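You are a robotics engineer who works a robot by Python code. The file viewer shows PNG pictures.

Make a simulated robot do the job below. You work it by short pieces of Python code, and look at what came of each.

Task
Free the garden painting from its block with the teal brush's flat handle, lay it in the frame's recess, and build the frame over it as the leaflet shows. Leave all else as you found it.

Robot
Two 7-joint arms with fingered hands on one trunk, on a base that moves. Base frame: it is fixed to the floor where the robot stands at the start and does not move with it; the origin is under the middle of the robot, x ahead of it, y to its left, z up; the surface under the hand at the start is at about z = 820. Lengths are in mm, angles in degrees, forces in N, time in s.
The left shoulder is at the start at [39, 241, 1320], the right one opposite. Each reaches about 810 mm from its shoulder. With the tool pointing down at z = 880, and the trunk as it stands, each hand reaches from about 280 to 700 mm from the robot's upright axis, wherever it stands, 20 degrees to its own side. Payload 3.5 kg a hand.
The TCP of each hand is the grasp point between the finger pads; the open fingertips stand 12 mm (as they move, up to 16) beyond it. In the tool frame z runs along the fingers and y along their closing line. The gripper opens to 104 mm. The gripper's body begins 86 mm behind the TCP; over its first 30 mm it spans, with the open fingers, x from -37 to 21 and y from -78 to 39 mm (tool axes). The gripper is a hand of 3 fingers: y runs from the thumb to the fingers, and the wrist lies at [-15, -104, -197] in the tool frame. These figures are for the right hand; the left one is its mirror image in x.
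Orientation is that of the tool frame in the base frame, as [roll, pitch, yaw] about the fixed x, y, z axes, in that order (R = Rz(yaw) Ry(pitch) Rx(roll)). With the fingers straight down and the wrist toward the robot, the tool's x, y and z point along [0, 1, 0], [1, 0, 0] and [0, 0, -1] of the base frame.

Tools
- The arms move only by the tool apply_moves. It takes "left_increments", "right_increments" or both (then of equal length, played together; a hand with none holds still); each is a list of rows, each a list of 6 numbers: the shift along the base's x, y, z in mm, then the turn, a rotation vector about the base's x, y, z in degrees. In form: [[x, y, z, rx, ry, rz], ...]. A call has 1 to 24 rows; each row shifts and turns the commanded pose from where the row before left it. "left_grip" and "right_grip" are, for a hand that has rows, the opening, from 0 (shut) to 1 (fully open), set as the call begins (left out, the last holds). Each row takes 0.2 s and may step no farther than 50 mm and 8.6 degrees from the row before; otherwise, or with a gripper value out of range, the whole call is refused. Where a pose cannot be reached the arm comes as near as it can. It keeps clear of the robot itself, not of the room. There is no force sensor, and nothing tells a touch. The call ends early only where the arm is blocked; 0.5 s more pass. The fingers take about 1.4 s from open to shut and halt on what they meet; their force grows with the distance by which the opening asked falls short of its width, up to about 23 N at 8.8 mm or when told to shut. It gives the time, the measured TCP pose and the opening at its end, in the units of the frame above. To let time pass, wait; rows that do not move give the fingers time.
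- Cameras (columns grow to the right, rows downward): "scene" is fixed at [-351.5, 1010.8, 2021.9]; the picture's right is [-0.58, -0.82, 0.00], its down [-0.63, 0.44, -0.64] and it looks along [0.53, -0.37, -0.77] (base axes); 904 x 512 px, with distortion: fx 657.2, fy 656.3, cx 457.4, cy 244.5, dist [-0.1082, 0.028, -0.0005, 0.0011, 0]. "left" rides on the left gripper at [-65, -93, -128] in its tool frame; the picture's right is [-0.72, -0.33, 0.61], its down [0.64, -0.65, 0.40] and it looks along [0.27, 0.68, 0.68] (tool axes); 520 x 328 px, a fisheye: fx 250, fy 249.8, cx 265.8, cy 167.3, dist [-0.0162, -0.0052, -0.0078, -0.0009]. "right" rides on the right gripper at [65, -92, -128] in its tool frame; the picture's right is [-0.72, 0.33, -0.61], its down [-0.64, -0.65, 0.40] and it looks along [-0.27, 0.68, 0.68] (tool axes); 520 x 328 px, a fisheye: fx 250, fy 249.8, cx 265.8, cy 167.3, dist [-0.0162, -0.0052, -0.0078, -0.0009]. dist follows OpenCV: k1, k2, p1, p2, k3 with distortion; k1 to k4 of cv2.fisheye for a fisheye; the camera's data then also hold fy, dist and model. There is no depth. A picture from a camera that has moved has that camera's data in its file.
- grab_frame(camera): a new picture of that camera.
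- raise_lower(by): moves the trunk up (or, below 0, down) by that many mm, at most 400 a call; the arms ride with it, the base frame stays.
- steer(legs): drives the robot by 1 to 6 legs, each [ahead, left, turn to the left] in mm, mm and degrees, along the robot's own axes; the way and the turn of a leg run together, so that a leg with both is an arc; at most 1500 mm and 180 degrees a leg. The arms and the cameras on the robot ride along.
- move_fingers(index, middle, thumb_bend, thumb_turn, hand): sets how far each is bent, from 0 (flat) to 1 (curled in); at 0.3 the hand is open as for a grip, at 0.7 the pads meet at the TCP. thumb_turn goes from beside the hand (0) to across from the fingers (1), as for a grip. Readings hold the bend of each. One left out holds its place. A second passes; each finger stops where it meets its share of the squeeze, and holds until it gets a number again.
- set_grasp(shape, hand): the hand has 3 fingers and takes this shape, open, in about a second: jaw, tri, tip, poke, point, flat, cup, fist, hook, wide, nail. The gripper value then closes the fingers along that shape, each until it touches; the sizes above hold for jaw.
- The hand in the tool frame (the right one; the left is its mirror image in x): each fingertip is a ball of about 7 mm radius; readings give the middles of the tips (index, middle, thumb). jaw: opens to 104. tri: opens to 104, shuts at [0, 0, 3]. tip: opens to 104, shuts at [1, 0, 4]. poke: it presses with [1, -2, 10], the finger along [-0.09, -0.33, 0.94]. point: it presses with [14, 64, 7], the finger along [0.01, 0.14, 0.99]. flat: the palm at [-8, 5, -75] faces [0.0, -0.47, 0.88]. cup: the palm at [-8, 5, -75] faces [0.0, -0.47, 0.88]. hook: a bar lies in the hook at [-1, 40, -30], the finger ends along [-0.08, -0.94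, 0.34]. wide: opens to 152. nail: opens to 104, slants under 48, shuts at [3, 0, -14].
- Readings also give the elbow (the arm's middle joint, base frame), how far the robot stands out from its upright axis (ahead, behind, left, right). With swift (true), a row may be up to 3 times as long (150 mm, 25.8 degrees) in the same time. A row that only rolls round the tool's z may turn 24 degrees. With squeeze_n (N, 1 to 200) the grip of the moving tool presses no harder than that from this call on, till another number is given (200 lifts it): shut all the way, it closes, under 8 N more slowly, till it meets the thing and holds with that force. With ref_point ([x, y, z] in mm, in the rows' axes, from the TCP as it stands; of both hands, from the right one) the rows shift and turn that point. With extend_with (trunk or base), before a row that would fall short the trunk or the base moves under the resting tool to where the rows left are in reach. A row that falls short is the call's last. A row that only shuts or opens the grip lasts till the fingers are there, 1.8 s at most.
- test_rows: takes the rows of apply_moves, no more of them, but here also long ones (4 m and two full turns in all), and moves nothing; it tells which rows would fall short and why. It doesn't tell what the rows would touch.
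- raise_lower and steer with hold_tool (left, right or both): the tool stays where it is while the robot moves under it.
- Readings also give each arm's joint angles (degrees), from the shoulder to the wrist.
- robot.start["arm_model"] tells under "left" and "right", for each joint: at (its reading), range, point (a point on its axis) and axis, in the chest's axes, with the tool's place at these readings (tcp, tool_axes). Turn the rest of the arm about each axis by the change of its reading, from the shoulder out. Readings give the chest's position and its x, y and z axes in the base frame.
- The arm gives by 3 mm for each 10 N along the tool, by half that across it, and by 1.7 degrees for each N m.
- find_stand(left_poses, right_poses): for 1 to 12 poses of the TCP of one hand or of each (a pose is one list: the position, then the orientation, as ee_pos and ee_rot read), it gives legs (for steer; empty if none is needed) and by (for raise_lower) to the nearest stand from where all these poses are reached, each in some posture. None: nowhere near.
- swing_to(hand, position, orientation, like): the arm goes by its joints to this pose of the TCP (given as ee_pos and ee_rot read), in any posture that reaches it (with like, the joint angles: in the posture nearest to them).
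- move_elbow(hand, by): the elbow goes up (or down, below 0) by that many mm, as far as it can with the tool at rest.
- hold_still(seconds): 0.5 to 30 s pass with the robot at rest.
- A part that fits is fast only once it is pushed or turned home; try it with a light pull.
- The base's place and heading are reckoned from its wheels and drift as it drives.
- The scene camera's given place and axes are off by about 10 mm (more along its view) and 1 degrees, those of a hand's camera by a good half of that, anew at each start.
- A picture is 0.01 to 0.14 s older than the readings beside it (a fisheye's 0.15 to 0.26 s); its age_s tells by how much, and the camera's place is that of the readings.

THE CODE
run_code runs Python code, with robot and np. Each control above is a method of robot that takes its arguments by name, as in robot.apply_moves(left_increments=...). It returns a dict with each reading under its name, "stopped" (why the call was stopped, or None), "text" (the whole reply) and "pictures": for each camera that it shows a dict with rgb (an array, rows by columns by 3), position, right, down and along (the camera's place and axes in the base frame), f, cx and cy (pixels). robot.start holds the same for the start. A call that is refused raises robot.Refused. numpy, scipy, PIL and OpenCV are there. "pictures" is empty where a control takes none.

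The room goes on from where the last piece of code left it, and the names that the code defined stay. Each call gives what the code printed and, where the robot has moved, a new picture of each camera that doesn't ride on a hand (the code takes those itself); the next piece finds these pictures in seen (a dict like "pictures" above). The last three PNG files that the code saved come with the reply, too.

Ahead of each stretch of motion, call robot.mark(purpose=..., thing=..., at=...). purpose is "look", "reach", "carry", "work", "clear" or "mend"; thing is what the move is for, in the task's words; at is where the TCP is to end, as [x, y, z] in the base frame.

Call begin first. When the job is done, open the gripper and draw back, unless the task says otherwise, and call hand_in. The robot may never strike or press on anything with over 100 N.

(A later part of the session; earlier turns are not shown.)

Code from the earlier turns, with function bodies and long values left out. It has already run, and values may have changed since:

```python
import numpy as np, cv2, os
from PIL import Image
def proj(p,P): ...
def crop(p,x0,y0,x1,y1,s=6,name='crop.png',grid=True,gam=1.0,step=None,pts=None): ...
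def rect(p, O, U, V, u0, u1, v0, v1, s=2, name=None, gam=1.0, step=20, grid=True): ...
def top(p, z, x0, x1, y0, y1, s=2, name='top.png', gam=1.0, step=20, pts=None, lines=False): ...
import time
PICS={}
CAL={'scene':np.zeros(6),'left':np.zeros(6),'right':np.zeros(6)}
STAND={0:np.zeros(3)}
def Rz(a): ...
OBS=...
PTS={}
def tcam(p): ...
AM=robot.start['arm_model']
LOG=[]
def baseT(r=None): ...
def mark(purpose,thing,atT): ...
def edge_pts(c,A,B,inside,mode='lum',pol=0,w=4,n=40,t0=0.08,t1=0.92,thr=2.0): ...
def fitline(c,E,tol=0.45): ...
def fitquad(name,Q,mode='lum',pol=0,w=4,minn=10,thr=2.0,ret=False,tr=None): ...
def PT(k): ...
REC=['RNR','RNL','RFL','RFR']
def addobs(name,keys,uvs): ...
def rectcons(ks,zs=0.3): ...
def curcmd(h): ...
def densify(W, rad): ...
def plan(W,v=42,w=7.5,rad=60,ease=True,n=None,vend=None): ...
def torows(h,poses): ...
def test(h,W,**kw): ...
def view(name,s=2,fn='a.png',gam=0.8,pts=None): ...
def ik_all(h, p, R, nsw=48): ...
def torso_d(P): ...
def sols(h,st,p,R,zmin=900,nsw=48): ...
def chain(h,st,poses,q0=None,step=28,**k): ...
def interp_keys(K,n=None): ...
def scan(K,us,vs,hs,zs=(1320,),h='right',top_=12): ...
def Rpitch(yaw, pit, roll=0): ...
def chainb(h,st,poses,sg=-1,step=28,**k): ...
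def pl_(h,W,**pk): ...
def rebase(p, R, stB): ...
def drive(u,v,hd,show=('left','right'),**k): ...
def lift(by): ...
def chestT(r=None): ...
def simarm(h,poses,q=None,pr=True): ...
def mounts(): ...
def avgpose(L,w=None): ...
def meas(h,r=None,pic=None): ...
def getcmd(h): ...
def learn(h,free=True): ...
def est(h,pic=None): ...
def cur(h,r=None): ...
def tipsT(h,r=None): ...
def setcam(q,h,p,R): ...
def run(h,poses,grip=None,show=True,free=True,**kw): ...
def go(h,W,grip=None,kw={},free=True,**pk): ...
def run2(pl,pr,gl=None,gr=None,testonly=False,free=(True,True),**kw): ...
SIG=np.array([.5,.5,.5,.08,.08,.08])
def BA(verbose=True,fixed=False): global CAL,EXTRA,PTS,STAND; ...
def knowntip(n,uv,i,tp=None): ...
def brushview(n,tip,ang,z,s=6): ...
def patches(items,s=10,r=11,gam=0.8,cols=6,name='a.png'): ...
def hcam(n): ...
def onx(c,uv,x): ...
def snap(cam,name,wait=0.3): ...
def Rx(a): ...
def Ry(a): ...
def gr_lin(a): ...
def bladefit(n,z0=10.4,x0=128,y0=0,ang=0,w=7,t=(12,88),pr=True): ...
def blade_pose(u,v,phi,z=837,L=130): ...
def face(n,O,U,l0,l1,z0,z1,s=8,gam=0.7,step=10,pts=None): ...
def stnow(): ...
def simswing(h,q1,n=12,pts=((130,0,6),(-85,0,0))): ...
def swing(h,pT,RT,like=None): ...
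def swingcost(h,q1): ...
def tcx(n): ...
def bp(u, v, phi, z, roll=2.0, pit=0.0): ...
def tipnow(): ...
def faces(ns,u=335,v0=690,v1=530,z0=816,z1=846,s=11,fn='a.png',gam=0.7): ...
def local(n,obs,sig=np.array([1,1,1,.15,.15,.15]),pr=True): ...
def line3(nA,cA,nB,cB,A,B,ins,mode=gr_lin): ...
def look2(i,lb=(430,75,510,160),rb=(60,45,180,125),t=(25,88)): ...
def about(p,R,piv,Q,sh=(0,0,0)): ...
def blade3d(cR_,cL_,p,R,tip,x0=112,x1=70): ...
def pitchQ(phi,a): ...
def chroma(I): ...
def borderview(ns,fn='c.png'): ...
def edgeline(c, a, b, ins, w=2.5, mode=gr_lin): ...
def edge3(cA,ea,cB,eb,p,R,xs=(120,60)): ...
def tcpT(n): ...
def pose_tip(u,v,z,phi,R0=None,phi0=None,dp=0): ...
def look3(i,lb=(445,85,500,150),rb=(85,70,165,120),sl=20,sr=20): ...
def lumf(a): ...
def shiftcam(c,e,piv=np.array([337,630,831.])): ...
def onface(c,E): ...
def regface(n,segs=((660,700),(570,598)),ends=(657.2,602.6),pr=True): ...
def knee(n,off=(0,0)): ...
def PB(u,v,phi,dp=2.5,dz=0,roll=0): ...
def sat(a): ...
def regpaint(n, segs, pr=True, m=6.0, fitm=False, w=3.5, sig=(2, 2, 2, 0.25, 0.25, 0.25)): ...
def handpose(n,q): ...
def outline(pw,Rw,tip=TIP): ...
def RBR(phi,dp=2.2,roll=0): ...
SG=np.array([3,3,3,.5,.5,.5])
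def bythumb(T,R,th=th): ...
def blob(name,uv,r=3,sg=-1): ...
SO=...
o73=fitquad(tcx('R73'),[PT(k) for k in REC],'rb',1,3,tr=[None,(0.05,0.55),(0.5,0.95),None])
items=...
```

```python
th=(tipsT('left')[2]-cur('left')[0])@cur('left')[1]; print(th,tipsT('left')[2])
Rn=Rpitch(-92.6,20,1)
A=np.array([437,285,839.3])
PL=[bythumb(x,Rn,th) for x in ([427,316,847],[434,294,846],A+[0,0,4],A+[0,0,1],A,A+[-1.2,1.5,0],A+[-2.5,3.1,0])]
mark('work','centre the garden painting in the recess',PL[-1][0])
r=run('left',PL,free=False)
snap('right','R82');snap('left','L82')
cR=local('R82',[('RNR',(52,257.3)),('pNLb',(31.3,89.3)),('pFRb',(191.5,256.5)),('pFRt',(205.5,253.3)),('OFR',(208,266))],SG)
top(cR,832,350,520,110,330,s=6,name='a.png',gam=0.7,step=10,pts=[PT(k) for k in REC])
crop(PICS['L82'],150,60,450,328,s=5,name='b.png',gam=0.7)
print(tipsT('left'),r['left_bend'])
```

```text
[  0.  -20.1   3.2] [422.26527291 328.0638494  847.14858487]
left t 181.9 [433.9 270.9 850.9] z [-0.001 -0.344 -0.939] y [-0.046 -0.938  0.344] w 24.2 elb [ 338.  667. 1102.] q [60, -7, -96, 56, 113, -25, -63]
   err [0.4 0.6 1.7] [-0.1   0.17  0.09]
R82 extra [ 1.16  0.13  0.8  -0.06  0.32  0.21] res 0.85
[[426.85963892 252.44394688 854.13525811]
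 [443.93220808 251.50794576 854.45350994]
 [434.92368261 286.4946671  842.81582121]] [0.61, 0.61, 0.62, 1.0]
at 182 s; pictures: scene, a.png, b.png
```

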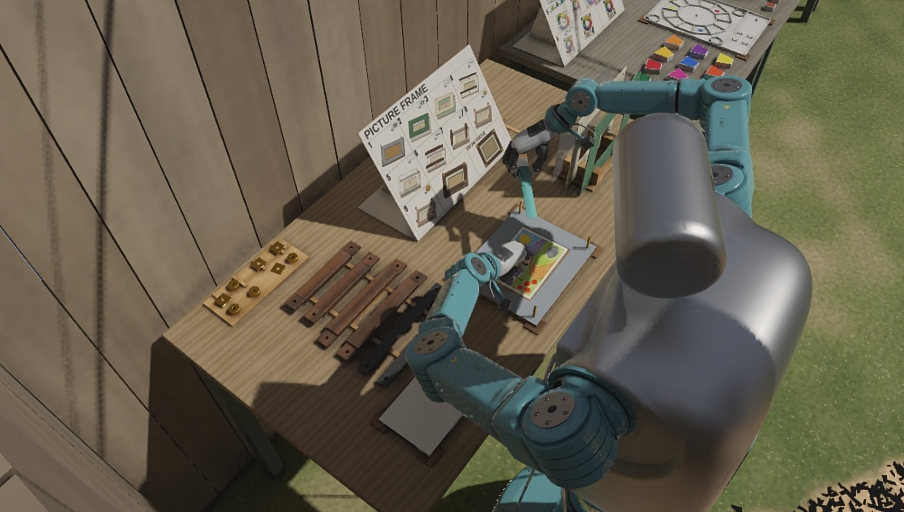

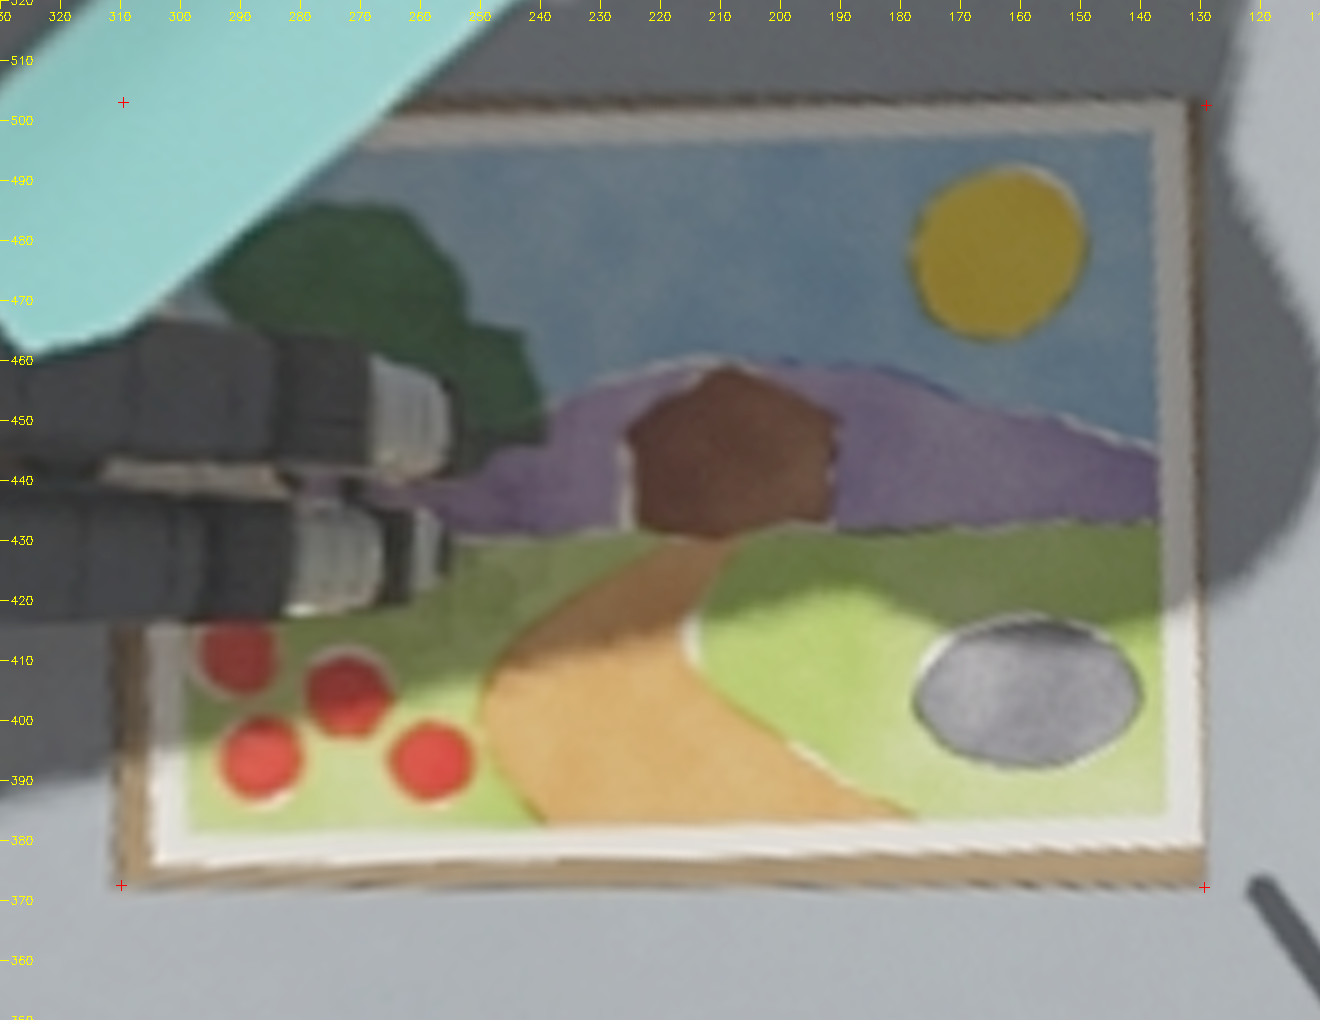

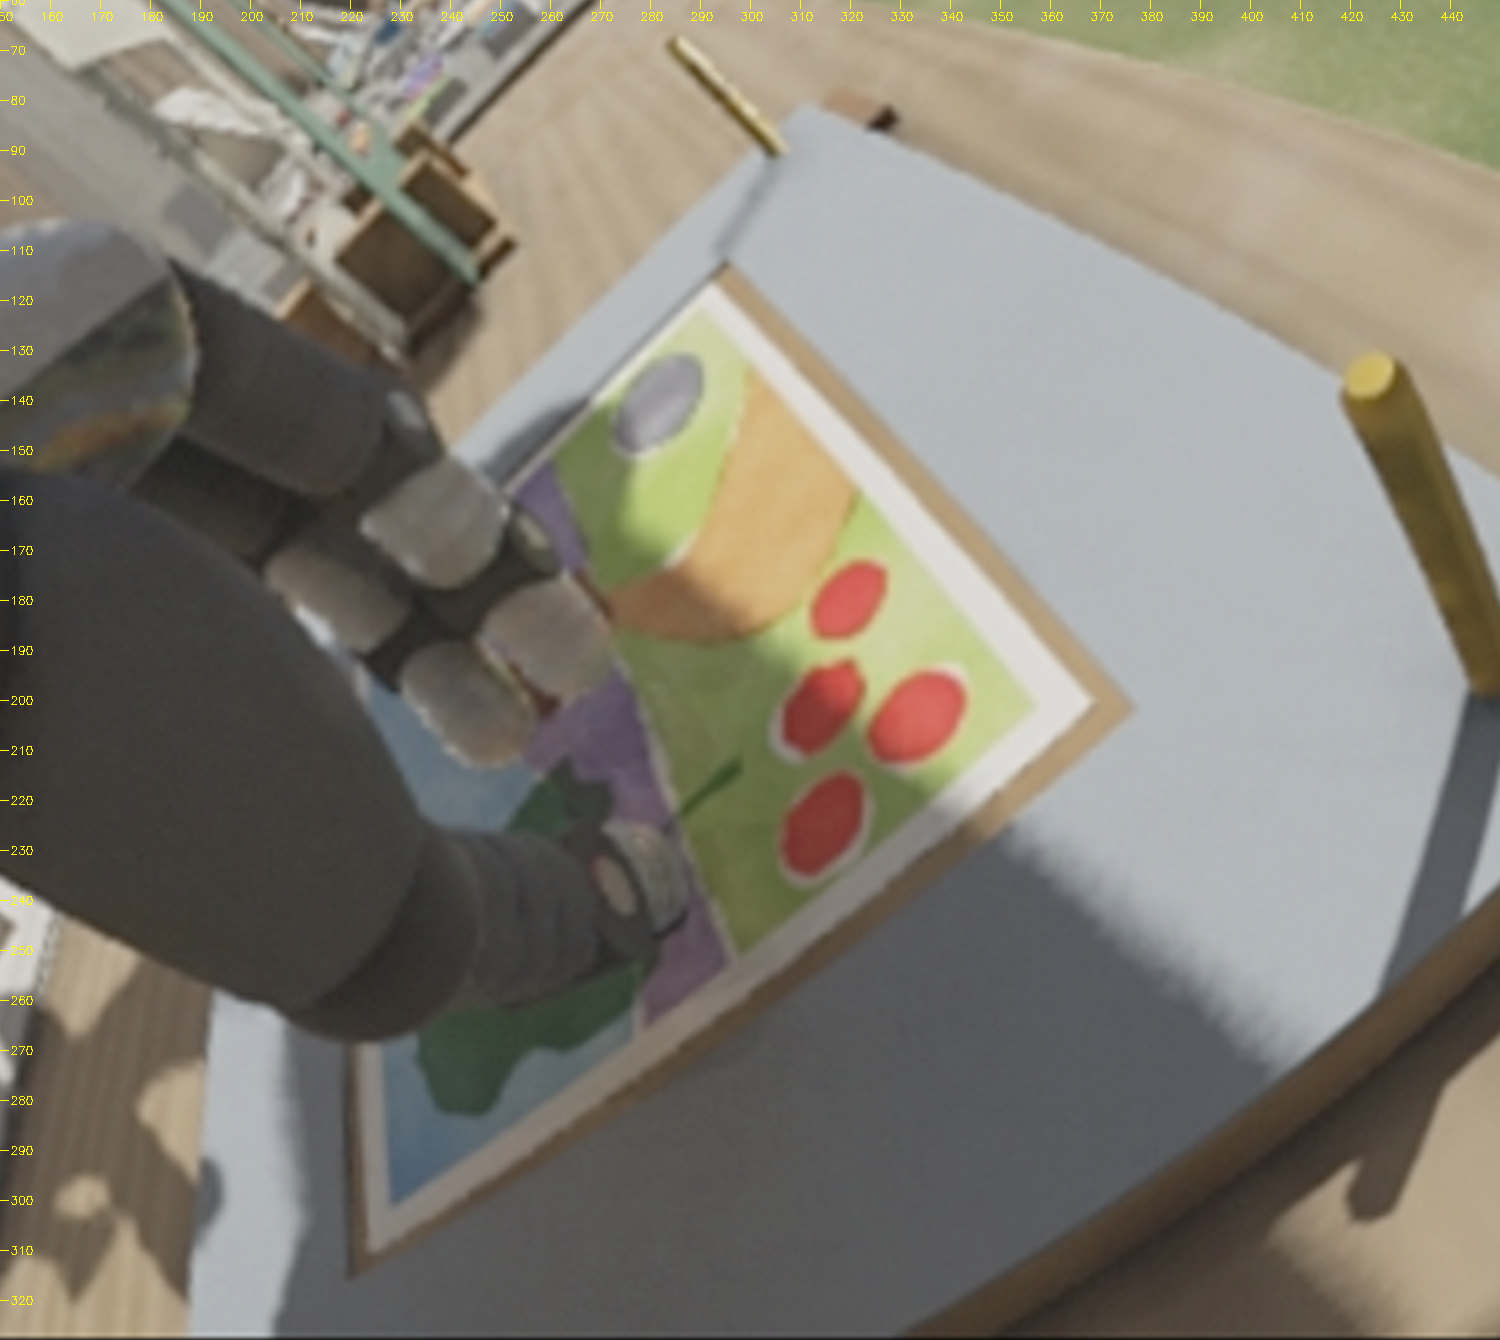

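```python
Mc=np.array([[443,-177,940.]])
for n,P in PICS.items():
    if P['cam']=='scene': continue
    c=tcam(n); d=Mc[0]-c['position']; 
    ang=np.degrees(np.arccos(d@c['along']/np.linalg.norm(d)))
    uv=proj(c,Mc)[0]
    if ang<70 and 0<uv[0]<520 and -20<uv[1]<350 and np.linalg.norm(d)<750: print(n,c['position'].round(0),round(np.linalg.norm(d)),uv.round(0))
crop(PICS['S73'],535,55,645,205,s=9,name='a.png',gam=0.8)
crop(PICS['S0'],535,55,685,215,s=9,name='b.png',gam=0.8)
crop(PICS['L82'],140,0,290,150,s=9,name='c.png',gam=0.8)
```

```text
L0 [ 310.  236. 1194.] 503 [447.  -3.]
R0 [ 374.  -20. 1282.] 383 [213. 260.]
R2 [ 690. -287. 1094.] 311 [37.  4.]
R29 [ 192.  395. 1103.] 645 [436. 315.]
R56 [278. 529. 967.] 725 [480. 209.]
R57 [315. 530. 967.] 719 [484. 221.]
R60 [303. 515. 958.] 706 [482. 258.]
R61 [354. 553. 967.] 735 [473. 177.]
L74 [364. 438. 883.] 623 [352. 217.]
L75 [359. 453. 855.] 642 [303. 162.]
L76 [367. 453. 853.] 641 [283. 151.]
L78 [374. 456. 873.] 640 [265. 143.]
L80 [362. 436. 920.] 619 [228.  96.]
L81 [360. 441. 942.] 624 [207.  76.]
L82 [372. 402. 936.] 583 [207.  72.]
at 182 s; pictures: a.png, b.png, c.png
```

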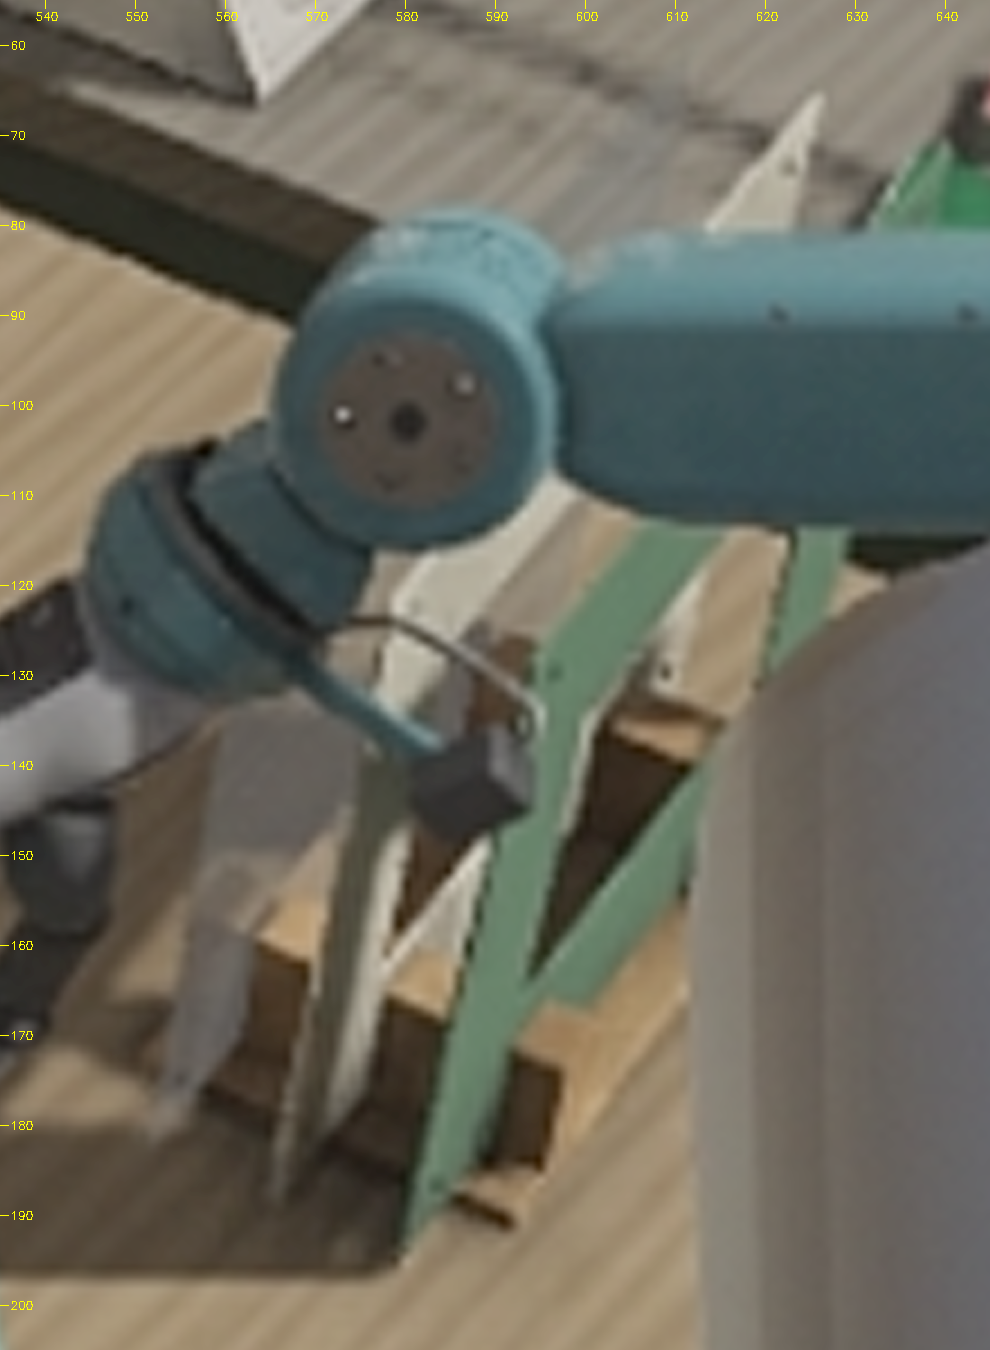

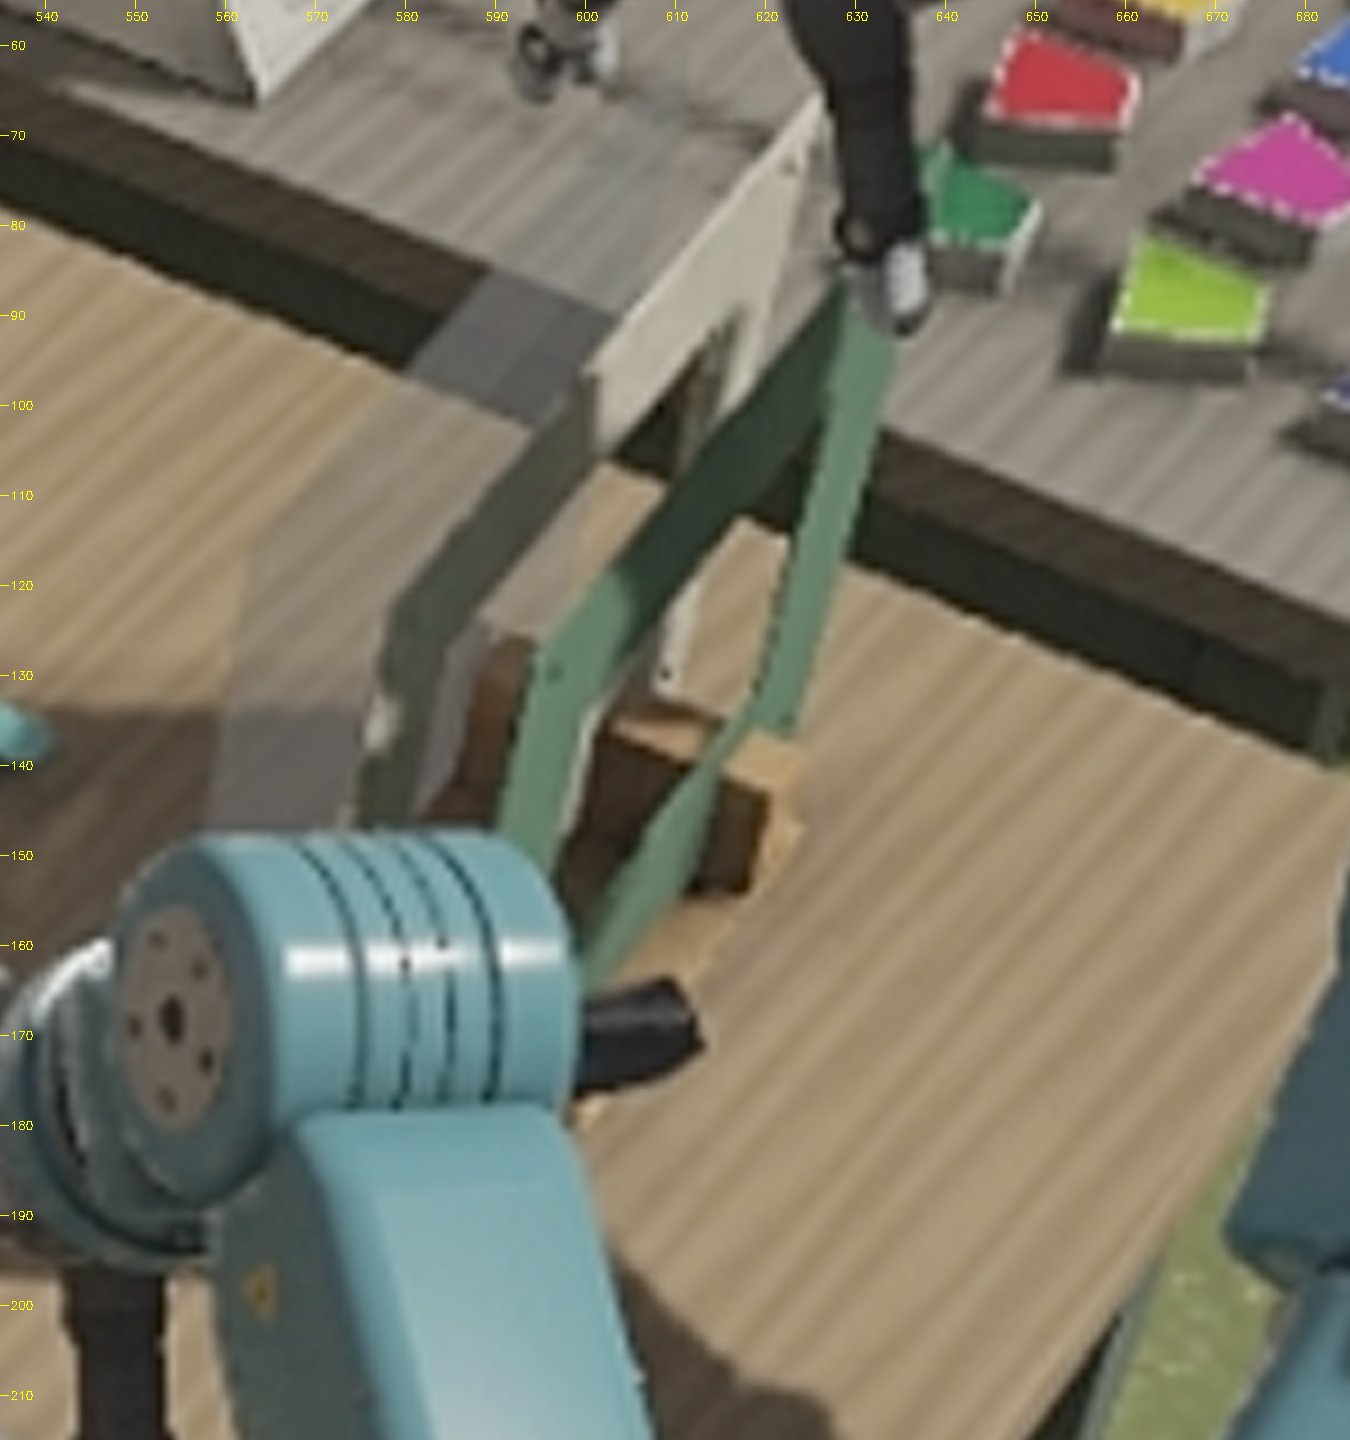

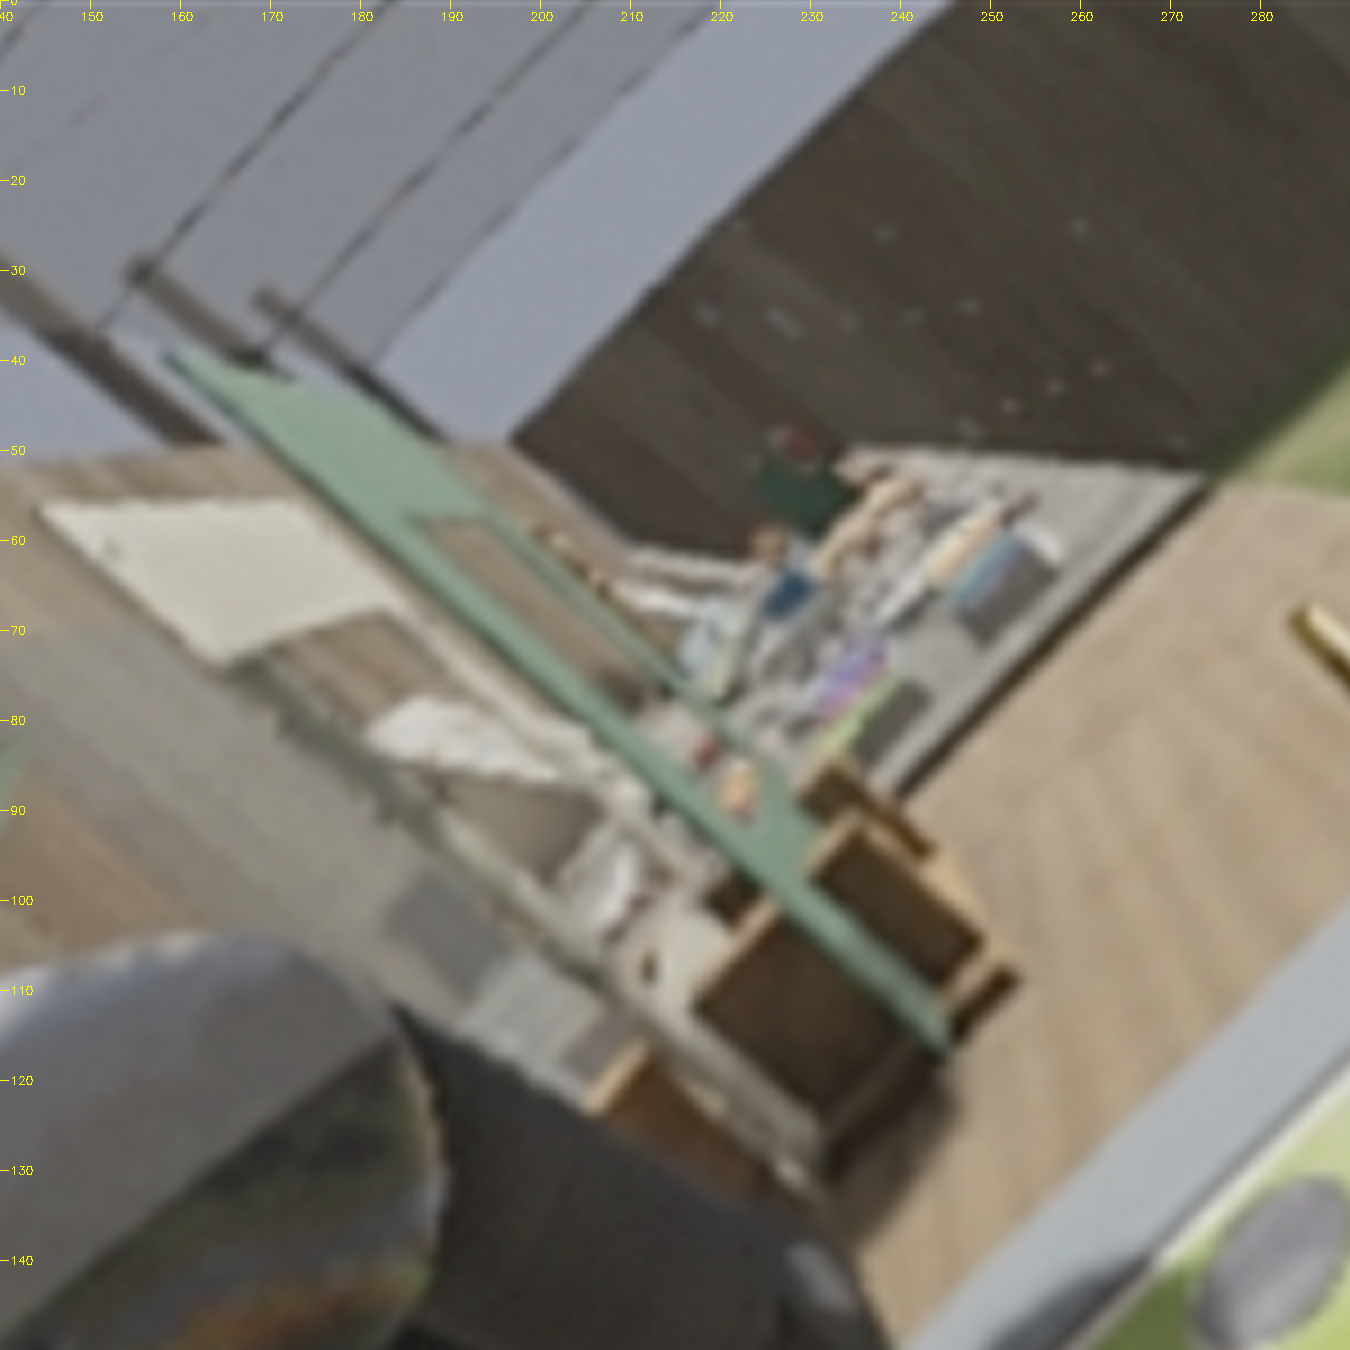

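```python
print(robot.start['chest position'],robot.start['chest axes'],robot.start.get('trunk travel left (down, up)'))
print(AM['left']['range'],AM['right']['point'])
for L in LOG:
    if 'chest position' in L and L.get('robot x, y, heading') is not None:
        b=L['robot x, y, heading']; k=(round(L['chest position'][2]),round(np.hypot(L['chest position'][0]-b[0],L['chest position'][1]-b[1])),round(np.degrees(np.arcsin(-L['chest axes'][0][2])),1))
        if k!=globals().get('_k'): print(L['time'],k,b,L['stands out']); _k=k
```

```text
[19.7, -0.5, 1320.8] [[0.9985, 0.0, -0.0541], [0.0, 1.0, 0.0], [0.0541, 0.0, 0.9985]] [-415.0, 339.0]
[[-66.0, 170.0], [-23.0, 147.0], [-147.0, 147.0], [2.0, 144.0], [-164.0, 164.0], [-115.0, 115.0], [-172.0, 172.0]] [[20.0, -173.5, 0.0], [20.0, -240.5, 0.0], [107.8, -244.2, -21.5], [316.5, -226.6, -60.7], [338.2, -141.9, -27.3], [324.8, 28.9, 53.2], [360.3, 28.9, 11.1]]
3.1 (1321, 17, np.float64(3.1)) [132.1, 6.1, 56.5] [527.0, 240.0, 559.0, 305.0]
6.9 (1319, 17, np.float64(3.1)) [132.2, 6.2, 56.5] [479.0, 240.0, 559.0, 642.0]
14.8 (1320, 15, np.float64(3.1)) [132.2, 6.2, 56.5] [557.0, 240.0, 433.0, 514.0]
18.7 (1320, 20, np.float64(3.1)) [162.6, -14.2, 70.4] [557.0, 240.0, 434.0, 513.0]
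19.9 (1276, 30, np.float64(4.5)) [162.7, -14.3, 70.4] [557.0, 240.0, 378.0, 487.0]
28.8 (1272, 30, np.float64(4.6)) [162.7, -14.3, 70.4] [557.0, 240.0, 380.0, 732.0]
30.3 (1275, 29, np.float64(4.5)) [162.7, -14.3, 70.4] [557.0, 240.0, 378.0, 740.0]
31.7 (1275, 30, np.float64(4.5)) [162.7, -14.2, 70.4] [557.0, 240.0, 378.0, 734.0]
32.4 (1275, 29, np.float64(4.5)) [162.7, -14.3, 70.4] [557.0, 240.0, 379.0, 734.0]
33.9 (1275, 30, np.float64(4.5)) [162.7, -14.3, 70.4] [557.0, 240.0, 378.0, 735.0]
35.0 (1275, 29, np.float64(4.5)) [162.7, -14.2, 70.4] [557.0, 240.0, 378.0, 738.0]
36.3 (1276, 29, np.float64(4.5)) [162.7, -14.3, 70.4] [557.0, 240.0, 379.0, 738.0]
36.8 (1274, 30, np.float64(4.5)) [162.7, -14.2, 70.4] [557.0, 240.0, 378.0, 739.0]
43.2 (1274, 29, np.float64(4.5)) [162.7, -14.3, 70.4] [557.0, 240.0, 379.0, 644.0]
44.3 (1274, 30, np.float64(4.5)) [162.7, -14.3, 70.4] [557.0, 240.0, 378.0, 644.0]
55.4 (1274, 29, np.float64(4.5)) [162.7, -14.3, 70.4] [557.0, 240.0, 379.0, 514.0]
59.7 (1274, 31, np.float64(4.5)) [-367.8, 471.5, 33.8] [557.0, 240.0, 379.0, 514.0]
62.9 (1275, 29, np.float64(4.5)) [-368.0, 471.7, 33.8] [557.0, 240.0, 378.0, 605.0]
65.5 (1275, 30, np.float64(4.5)) [-368.0, 471.7, 33.8] [609.0, 240.0, 295.0, 328.0]
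75.9 (1275, 30, np.float64(4.6)) [-368.0, 471.7, 33.8] [609.0, 240.0, 295.0, 386.0]
77.2 (1275, 30, np.float64(4.5)) [-368.0, 471.7, 33.8] [609.0, 240.0, 295.0, 355.0]
82.2 (1275, 30, np.float64(4.6)) [-368.0, 471.7, 33.8] [609.0, 240.0, 295.0, 305.0]
96.6 (1275, 30, np.float64(4.5)) [-368.0, 471.7, 33.8] [609.0, 240.0, 295.0, 304.0]
101.0 (1275, 30, np.float64(4.6)) [-367.9, 471.7, 33.8] [647.0, 240.0, 306.0, 297.0]
104.7 (1275, 30, np.float64(4.5)) [-368.0, 471.7, 33.8] [647.0, 240.0, 306.0, 444.0]
115.1 (1276, 30, np.float64(4.5)) [-368.0, 471.7, 33.8] [647.0, 240.0, 305.0, 503.0]
125.6 (1274, 31, np.float64(4.6)) [-368.0, 471.7, 33.8] [713.0, 240.0, 307.0, 396.0]
133.4 (1273, 30, np.float64(4.5)) [-368.0, 471.7, 33.8] [647.0, 240.0, 306.0, 462.0]
140.7 (1276, 30, np.float64(4.5)) [-368.0, 471.7, 33.8] [728.0, 240.0, 305.0, 322.0]
142.1 (1275, 31, np.float64(4.5)) [-368.0, 471.7, 33.8] [699.0, 240.0, 305.0, 409.0]
147.3 (1276, 32, np.float64(4.5)) [-144.8, 465.6, 20.6] [515.0, 240.0, 455.0, 345.0]
152.0 (1275, 32, np.float64(4.5)) [-144.8, 465.7, 20.6] [539.0, 240.0, 545.0, 298.0]
168.3 (1273, 31, np.float64(4.6)) [-144.8, 465.7, 20.6] [529.0, 240.0, 449.0, 589.0]
171.6 (1274, 31, np.float64(4.5)) [-144.8, 465.7, 20.6] [529.0, 240.0, 300.0, 589.0]
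180.0 (1275, 31, np.float64(4.5)) [-144.8, 465.7, 20.6] [529.0, 240.0, 301.0, 589.0]
at 182 s; pictures: none, as the robot has not moved
```

```python
def HS(h,al=18,be=0,d=9,a=0):
    s=1 if h=='right' else -1; ca,sa=np.cos(np.radians(al)),np.sin(np.radians(al))
    z=np.array([0,s*ca,-sa]); y=np.array([0,-s*sa,-ca]); R=np.c_[np.cross(y,z),y,z]
    return np.array([a,-s*(135-d),0.]),Rz(-s*be)@R
def HP(h,c,th,yaw=0,**k):
    p,R=HS(h,**k); Q=Rz(yaw)@Ry(-th); return np.array(c,float)+Q@p,Q@R
def dpchain(h,st,poses,step=30,zmin=880,nsw=48,q0=None,ret=False):
    lo,hi=np.array(AM[h]['range']).T; best=None; L=[]
    if q0 is not None: prev=np.array([q0],float); best=np.array([99.])
    for p,R in poses:
        Q,E=sols(h,st,p,R,zmin=zmin,nsw=nsw)
        if not len(Q): return (-1,len(L)) if not ret else (-1,L)
        m=np.minimum(np.minimum(Q-lo,hi-Q).min(1),np.abs(Q[:,5])+5); m=np.minimum(m,(100-Q[:,1])*1.0)
        if best is None: sc=m; bk=None
        else:
            D=np.abs(Q[:,None]-prev[None]).max(2); Cc=np.where(D<step,best[None]-D*1e-3,-99); bk=Cc.argmax(1); sc=np.minimum(m,Cc.max(1))
        if sc.max()<-50: return (-1,len(L)) if not ret else (-1,L)
        L.append((Q,E,bk)); prev=Q; best=sc
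    if not ret: return round(best.max(),1),len(L)
    j=best.argmax(); out=[]
    for Q,E,bk in L[::-1]:
        out.append((Q[j],E[j])); j=bk[j] if bk is not None else 0
    return best.max(),out[::-1]
def sheetpath(h,u0=443.5,**k):
    W=[((u0,-177,940),92),((u0-3,-177,1005),92),((u0-55,-150,1010),82),((385,-80,1005),68),((380,0,995),52),((385,80,980),36),((395,150,955),20),((437.5,219.4,900),4),((437.5,219.4,850),0)]
    kk=dict(k); kk['d']=-35
    return [HP(h,*W[0],**kk)]+[HP(h,*w,**k) for w in W]+[HP(h,*W[-1],**kk)]
print(HP('right',(443.5,-177,940),90)[1].round(2))
import itertools
res=[]
t0=time.time()
for u,v,hd,be in itertools.product((-20,30,80),(-30,20,70),(0,),(0,15)):
    st=(u,v,hd,1274.6,4.56,30)
    sc=[dpchain(h,st,sheetpath(h,u0,be=be),nsw=36) for h in('left','right') for u0 in (443.5,521)]
    print(u,v,hd,be,sc)
print(time.time()-t0)
```

```text
[[ 0.    0.95  0.31]
 [ 0.   -0.31  0.95]
 [ 1.   -0.   -0.  ]]
-20 -30 0 0 [(-1, 8), (-1, 8), (-1, 8), (-1, 8)]
-20 -30 0 15 [(-1, 8), (-1, 8), (-1, 5), (-1, 5)]
-20 20 0 0 [(-1, 6), (-1, 8), (-1, 8), (-1, 8)]
-20 20 0 15 [(-1, 7), (-1, 8), (np.float64(12.8), 11), (-1, 0)]
-20 70 0 0 [(-1, 7), (-1, 7), (np.float64(15.3), 11), (-1, 0)]
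-20 70 0 15 [(-1, 7), (-1, 7), (np.float64(12.7), 11), (-1, 0)]
30 -30 0 0 [(-1, 8), (-1, 8), (-1, 8), (-1, 8)]
30 -30 0 15 [(-1, 6), (-1, 8), (-1, 5), (-1, 5)]
30 20 0 0 [(-1, 3), (-1, 8), (np.float64(5.3), 11), (np.float64(5.3), 11)]
30 20 0 15 [(-1, 3), (-1, 7), (np.float64(5.1), 11), (np.float64(5.1), 11)]
30 70 0 0 [(-1, 3), (-1, 7), (np.float64(6.4), 11), (np.float64(6.4), 11)]
30 70 0 15 [(-1, 3), (-1, 4), (np.float64(4.9), 11), (np.float64(4.9), 11)]
80 -30 0 0 [(-1, 3), (-1, 4), (-1, 5), (-1, 5)]
80 -30 0 15 [(-1, 3), (-1, 5), (-1, 5), (-1, 5)]
80 20 0 0 [(-1, 3), (-1, 4), (-1, 5), (-1, 5)]
80 20 0 15 [(-1, 3), (-1, 4), (-1, 5), (-1, 5)]
80 70 0 0 [(-1, 3), (-1, 4), (-1, 6), (-1, 6)]
80 70 0 15 [(-1, 3), (-1, 4), (-1, 6), (-1, 6)]
0.9138872623443604
at 182 s; pictures: none, as the robot has not moved
```

```python
st=(0,40,0,1274.6,4.56,30)
for h in ('left','right'):
    print(h)
    for p,R in sheetpath(h):
        Q,E=sols(h,st,p,R,zmin=860)
        s=''
        for sg in(1,-1):
            q=Q[(Q[:,5]*sg>0)&(Q[:,1]<100)] if len(Q) else []
            if len(q): s+=f'\n      {len(q)} {q.min(0).round().astype(int).tolist()} .. {q.max(0).round().astype(int).tolist()}'
        print('  ',p.round(0),s)
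```

```text
left
   [444.  -7. 940.] 
      16 [1, 6, -140, 92, -12, 7, 27] .. [72, 27, -33, 92, 129, 80, 104]
      15 [4, 11, -140, 92, -143, -80, -153] .. [72, 27, -39, 92, -51, -8, -120]
   [444. -51. 940.] 
      15 [9, 2, -141, 87, 66, 13, 22] .. [72, 19, -47, 87, 136, 82, 49]
      15 [9, 2, -141, 87, -114, -82, -158] .. [72, 19, -47, 87, -44, -13, -131]
   [ 440.  -51. 1005.] 
      15 [9, 4, -140, 102, 116, 15, -25] .. [83, 23, -48, 102, 142, 85, 44]
      10 [9, 4, -140, 102, -62, -85, -165] .. [83, 23, -48, 102, -38, -15, 165]
   [ 388.  -24. 1010.] 
      14 [9, 6, -144, 119, 132, 32, -31] .. [87, 30, -56, 119, 149, 91, 45]
      10 [9, 6, -144, 119, -46, -91, -166] .. [87, 28, -56, 119, -31, -32, 165]
   [ 385.   46. 1005.] 
      9 [24, 29, -139, 130, 145, 43, -16] .. [87, 46, -68, 130, 156, 73, 42]
      13 [-12, 10, -139, 130, -35, -73, -164] .. [87, 44, -24, 130, 18, -37, 164]
   [380. 126. 995.] 
      12 [-13, -1, -141, 136, -160, 40, -105] .. [94, 60, 1, 136, 159, 71, 43]
      15 [-13, -1, -141, 136, -30, -71, -167] .. [94, 63, 1, 136, 38, -37, 158]
   [385. 206. 980.] 
      16 [-8, -5, -120, 130, -154, 18, -106] .. [85, 77, 21, 130, -121, 101, -10]
      16 [-8, -5, -140, 130, 6, -101, -167] .. [102, 77, 21, 130, 59, -16, 153]
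   [395. 276. 955.] 
      18 [-1, -17, -128, 115, -129, 23, -97] .. [107, 79, 141, 115, 114, 110, 159]
      18 [-1, -17, -128, 115, -73, -110, -26] .. [107, 79, 141, 115, 107, -23, 105]
   [438. 345. 900.] 
      17 [18, -11, -135, 82, -129, 42, -166] .. [94, 67, 97, 82, 126, 111, -89]
      24 [18, -11, -135, 82, -94, -111, 4] .. [97, 67, 140, 82, 149, -42, 91]
   [438. 345. 850.] 
      27 [21, -8, -141, 71, -143, 44, -169] .. [88, 60, 127, 71, 145, 111, -94]
      28 [21, -8, -131, 71, -92, -111, 11] .. [88, 60, 140, 71, 155, -45, 86]
   [438. 389. 850.] 
      30 [24, 0, -140, 62, -150, 51, -167] .. [85, 60, 138, 62, 145, 112, -102]
      29 [24, 0, -130, 62, -95, -112, 13] .. [85, 60, 138, 62, 158, -53, 78]
right
   [ 444. -347.  940.] 
      24 [-1, 5, -140, 65, -126, 55, 103] .. [67, 66, 86, 65, 76, 110, 168]
      24 [-1, 5, -140, 65, -156, -110, -77] .. [67, 66, 86, 65, 159, -57, -10]
   [ 444. -303.  940.] 
      20 [-5, -4, -136, 75, -122, 47, 96] .. [68, 67, 82, 75, 75, 109, 169]
      23 [-5, -4, -136, 75, -159, -109, -84] .. [68, 67, 82, 75, 152, -49, -8]
   [ 440. -303. 1005.] 
      12 [-13, 40, -140, 90, -38, 39, 95] .. [83, 78, 11, 90, 69, 63, 165]
      21 [-12, -7, -140, 90, -150, -110, -85] .. [83, 78, 77, 90, 152, -42, 6]
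   [ 388. -276. 1010.] 
      19 [-37, -11, -121, 108, -112, 27, -166] .. [69, 87, 70, 108, 62, 110, 167]
      19 [-37, -11, -121, 108, -147, -110, -84] .. [69, 87, 70, 108, 152, -30, 21]
   [ 385. -206. 1005.] 
      17 [-32, -6, -91, 123, -110, 5, -164] .. [45, 87, 41, 123, 83, 86, 128]
      17 [-32, -6, -91, 123, -154, -86, -100] .. [45, 87, 41, 123, 135, -5, 48]
   [ 380. -126.  995.] 
      15 [-17, -6, -142, 133, -159, 21, -119] .. [96, 77, 22, 133, 152, 85, 41]
      16 [-17, -6, -142, 133, -39, -85, -153] .. [96, 77, 22, 133, 56, -19, 167]
   [385. -46. 980.] 
      13 [-5, 2, -94, 133, -158, 36, -90] .. [61, 62, -1, 133, -139, 87, -7]
      15 [-5, 2, -143, 133, -11, -87, -162] .. [103, 62, -1, 133, 41, -32, 163]
   [395.  24. 955.] 
      16 [6, 1, -130, 122, -154, 27, -71] .. [96, 45, -15, 122, -133, 93, 28]
      15 [6, 1, -143, 122, 5, -93, -164] .. [106, 45, -15, 122, 47, -23, 163]
   [438.  93. 900.] 
      18 [22, -3, -140, 93, -146, 6, -61] .. [98, 26, -24, 93, -61, 90, -21]
      18 [22, -3, -140, 93, 34, -90, 119] .. [98, 26, -24, 93, 119, -6, 159]
   [438.  93. 850.] 
      19 [20, -8, -141, 82, -149, 10, -77] .. [90, 22, -17, 82, -22, 87, -36]
      19 [20, -8, -141, 82, 31, -87, 103] .. [90, 22, -17, 82, 158, -10, 144]
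   [438.  49. 850.] 
      19 [19, -4, -143, 85, -147, 10, -91] .. [92, 29, -13, 85, -11, 91, -42]
      18 [19, -4, -137, 85, 33, -91, 107] .. [88, 29, -13, 85, 140, -13, 138]
at 182 s; pictures: none, as the robot has not moved
```

```python
view('R2',3,'a.png'); view('R0',3,'b.png')
print([ (n,tcam(n)['position'].round(0).tolist()) for n in PICS if PICS[n]['cam']!='scene' and tcam(n)['position'][0]>500])
print([(k,PT(k).round(1)) for k in ('lfTL','lfTR','lfBL','lfBR')])
```

```text
[('R2', [690.0, -287.0, 1094.0]), ('R3', [678.0, -257.0, 989.0]), ('R4', [678.0, -257.0, 961.0]), ('R5', [679.0, -257.0, 961.0]), ('R8', [774.0, -331.0, 1069.0]), ('R9', [802.0, -309.0, 987.0]), ('R10', [801.0, -302.0, 956.0]), ('R11', [801.0, -301.0, 957.0]), ('R12', [801.0, -301.0, 957.0]), ('R13', [801.0, -303.0, 972.0]), ('R14', [801.0, -303.0, 972.0]), ('R15', [804.0, -308.0, 956.0]), ('R16', [803.0, -310.0, 956.0]), ('R17', [804.0, -308.0, 966.0]), ('R18', [804.0, -308.0, 966.0]), ('R19', [804.0, -308.0, 966.0]), ('R20', [681.0, -256.0, 967.0]), ('R21', [682.0, -262.0, 960.0]), ('R22', [682.0, -262.0, 960.0]), ('R23', [682.0, -262.0, 966.0]), ('R24', [682.0, -262.0, 966.0]), ('R25', [682.0, -262.0, 966.0]), ('R26', [682.0, -262.0, 966.0])]
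[('lfTL', array([ 831.7,  311. , 1086.6])), ('lfTR', array([ 833.8, -109.6, 1085.8])), ('lfBL', array([683.1, 309.5, 824.9])), ('lfBR', array([ 684.5, -109.2,  826.6]))]
at 182 s; pictures: a.png, b.png
```

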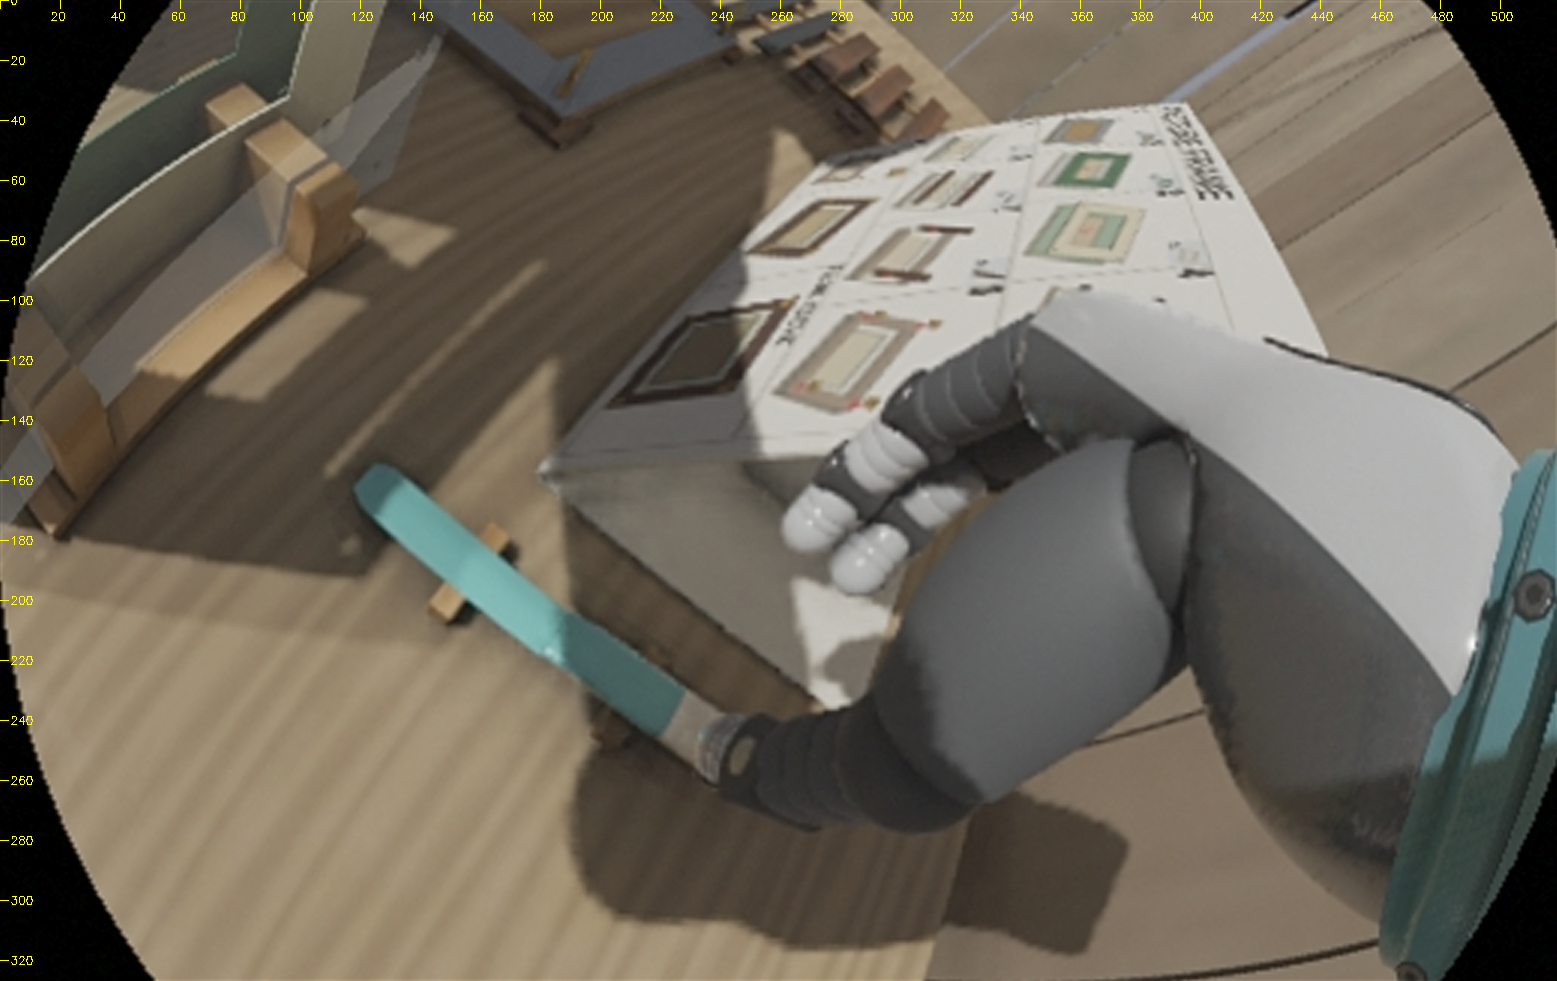

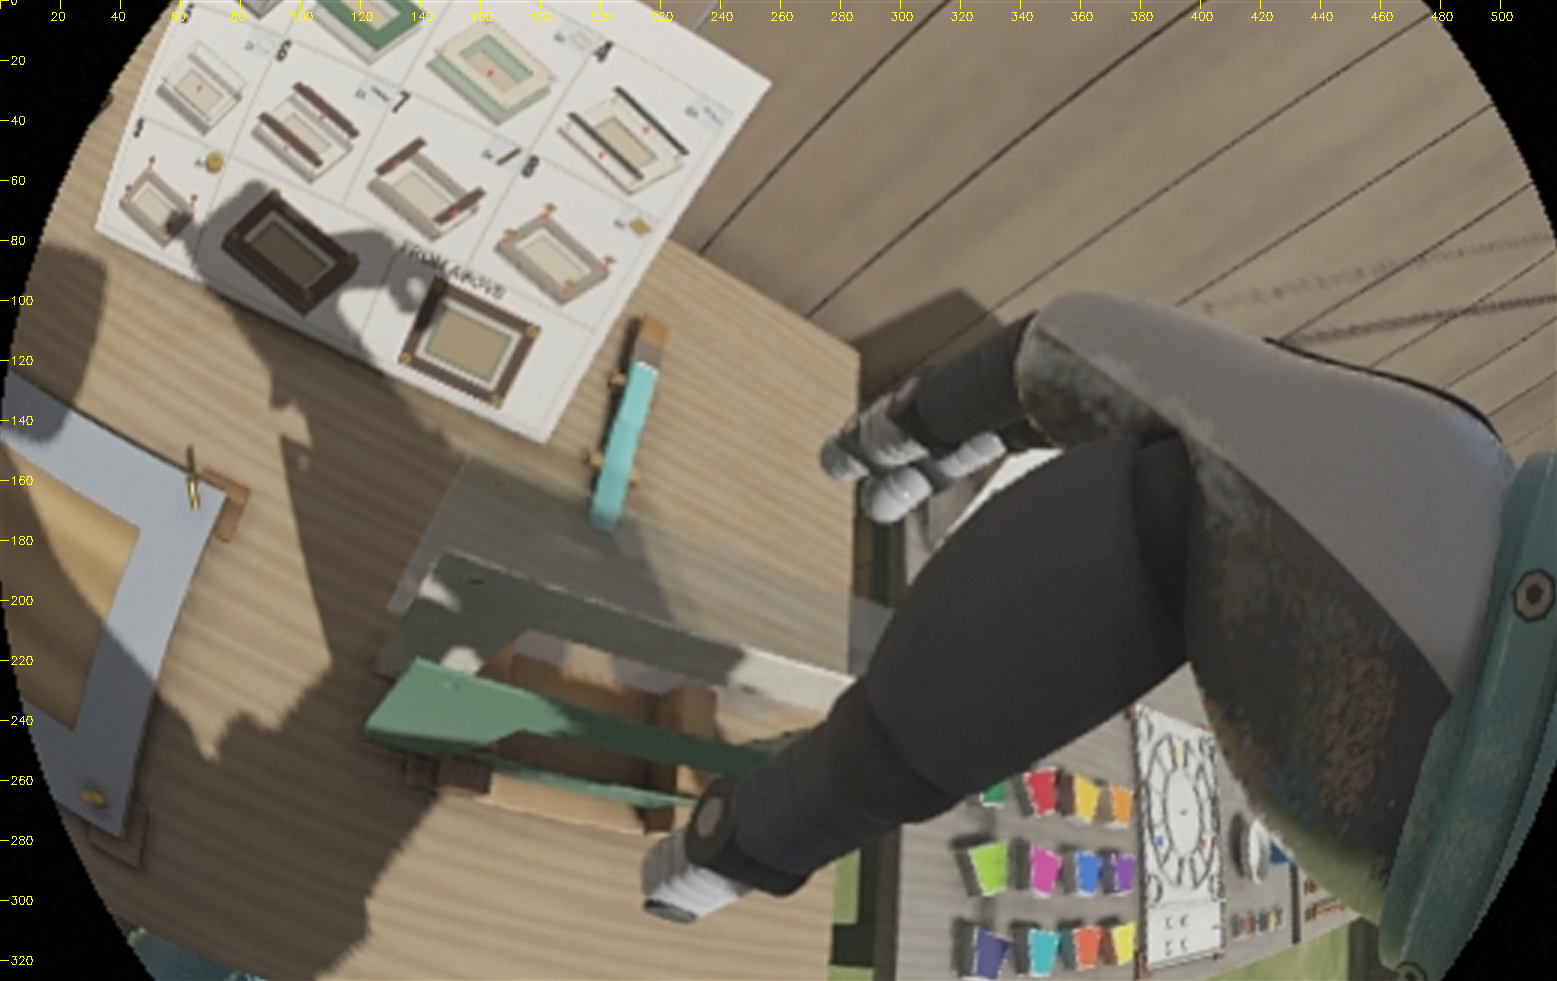

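```python
ims=[]
for n,k in (('R63','h1L'),('R63','h2L'),('R62','h1L'),('R62','h3L'),('R67','h1L'),('R53','h1R'),('R60','h1R'),('R63','h3L')):
    X=PT(k); c=tcam(n); print(n,k,round(np.linalg.norm(X-c['position'])))
    im=top(c,X[2],X[0]-12,X[0]+12,X[1]-12,X[1]+12,s=18,name=None,gam=0.55,step=2); ims.append(im[:430,:430])
Image.fromarray(np.vstack([np.hstack(ims[:4]),np.hstack(ims[4:])])).save('a.png')
ims=[]
for n in ('L74','L75','L76','L78','L80','L82'):
    X=(PT('pNLb')+PT('pNLt'))/2; c=tcam(n); d=X-c['position']; U=np.cross(d,[0,0,1]); U/=np.linalg.norm(U); print(n,np.linalg.norm(d).round())
    im=rect(c,X,U,[0,0,-1],-7,7,-24,24,s=20,gam=0.9)
    for x in range(-6,7): cv2.line(im,((x+7)*20,0),((x+7)*20,12),(255,0,0))
    ims.append(im)
Image.fromarray(np.hstack(ims)).save('b.png')
```

```text
R63 h1L 208
R63 h2L 240
R62 h1L 186
R62 h3L 250
R67 h1L 158
R53 h1R 355
R60 h1R 266
R63 h3L 277
L74 105.0
L75 115.0
L76 116.0
L78 122.0
L80 119.0
L82 108.0
at 182 s; pictures: a.png, b.png
```

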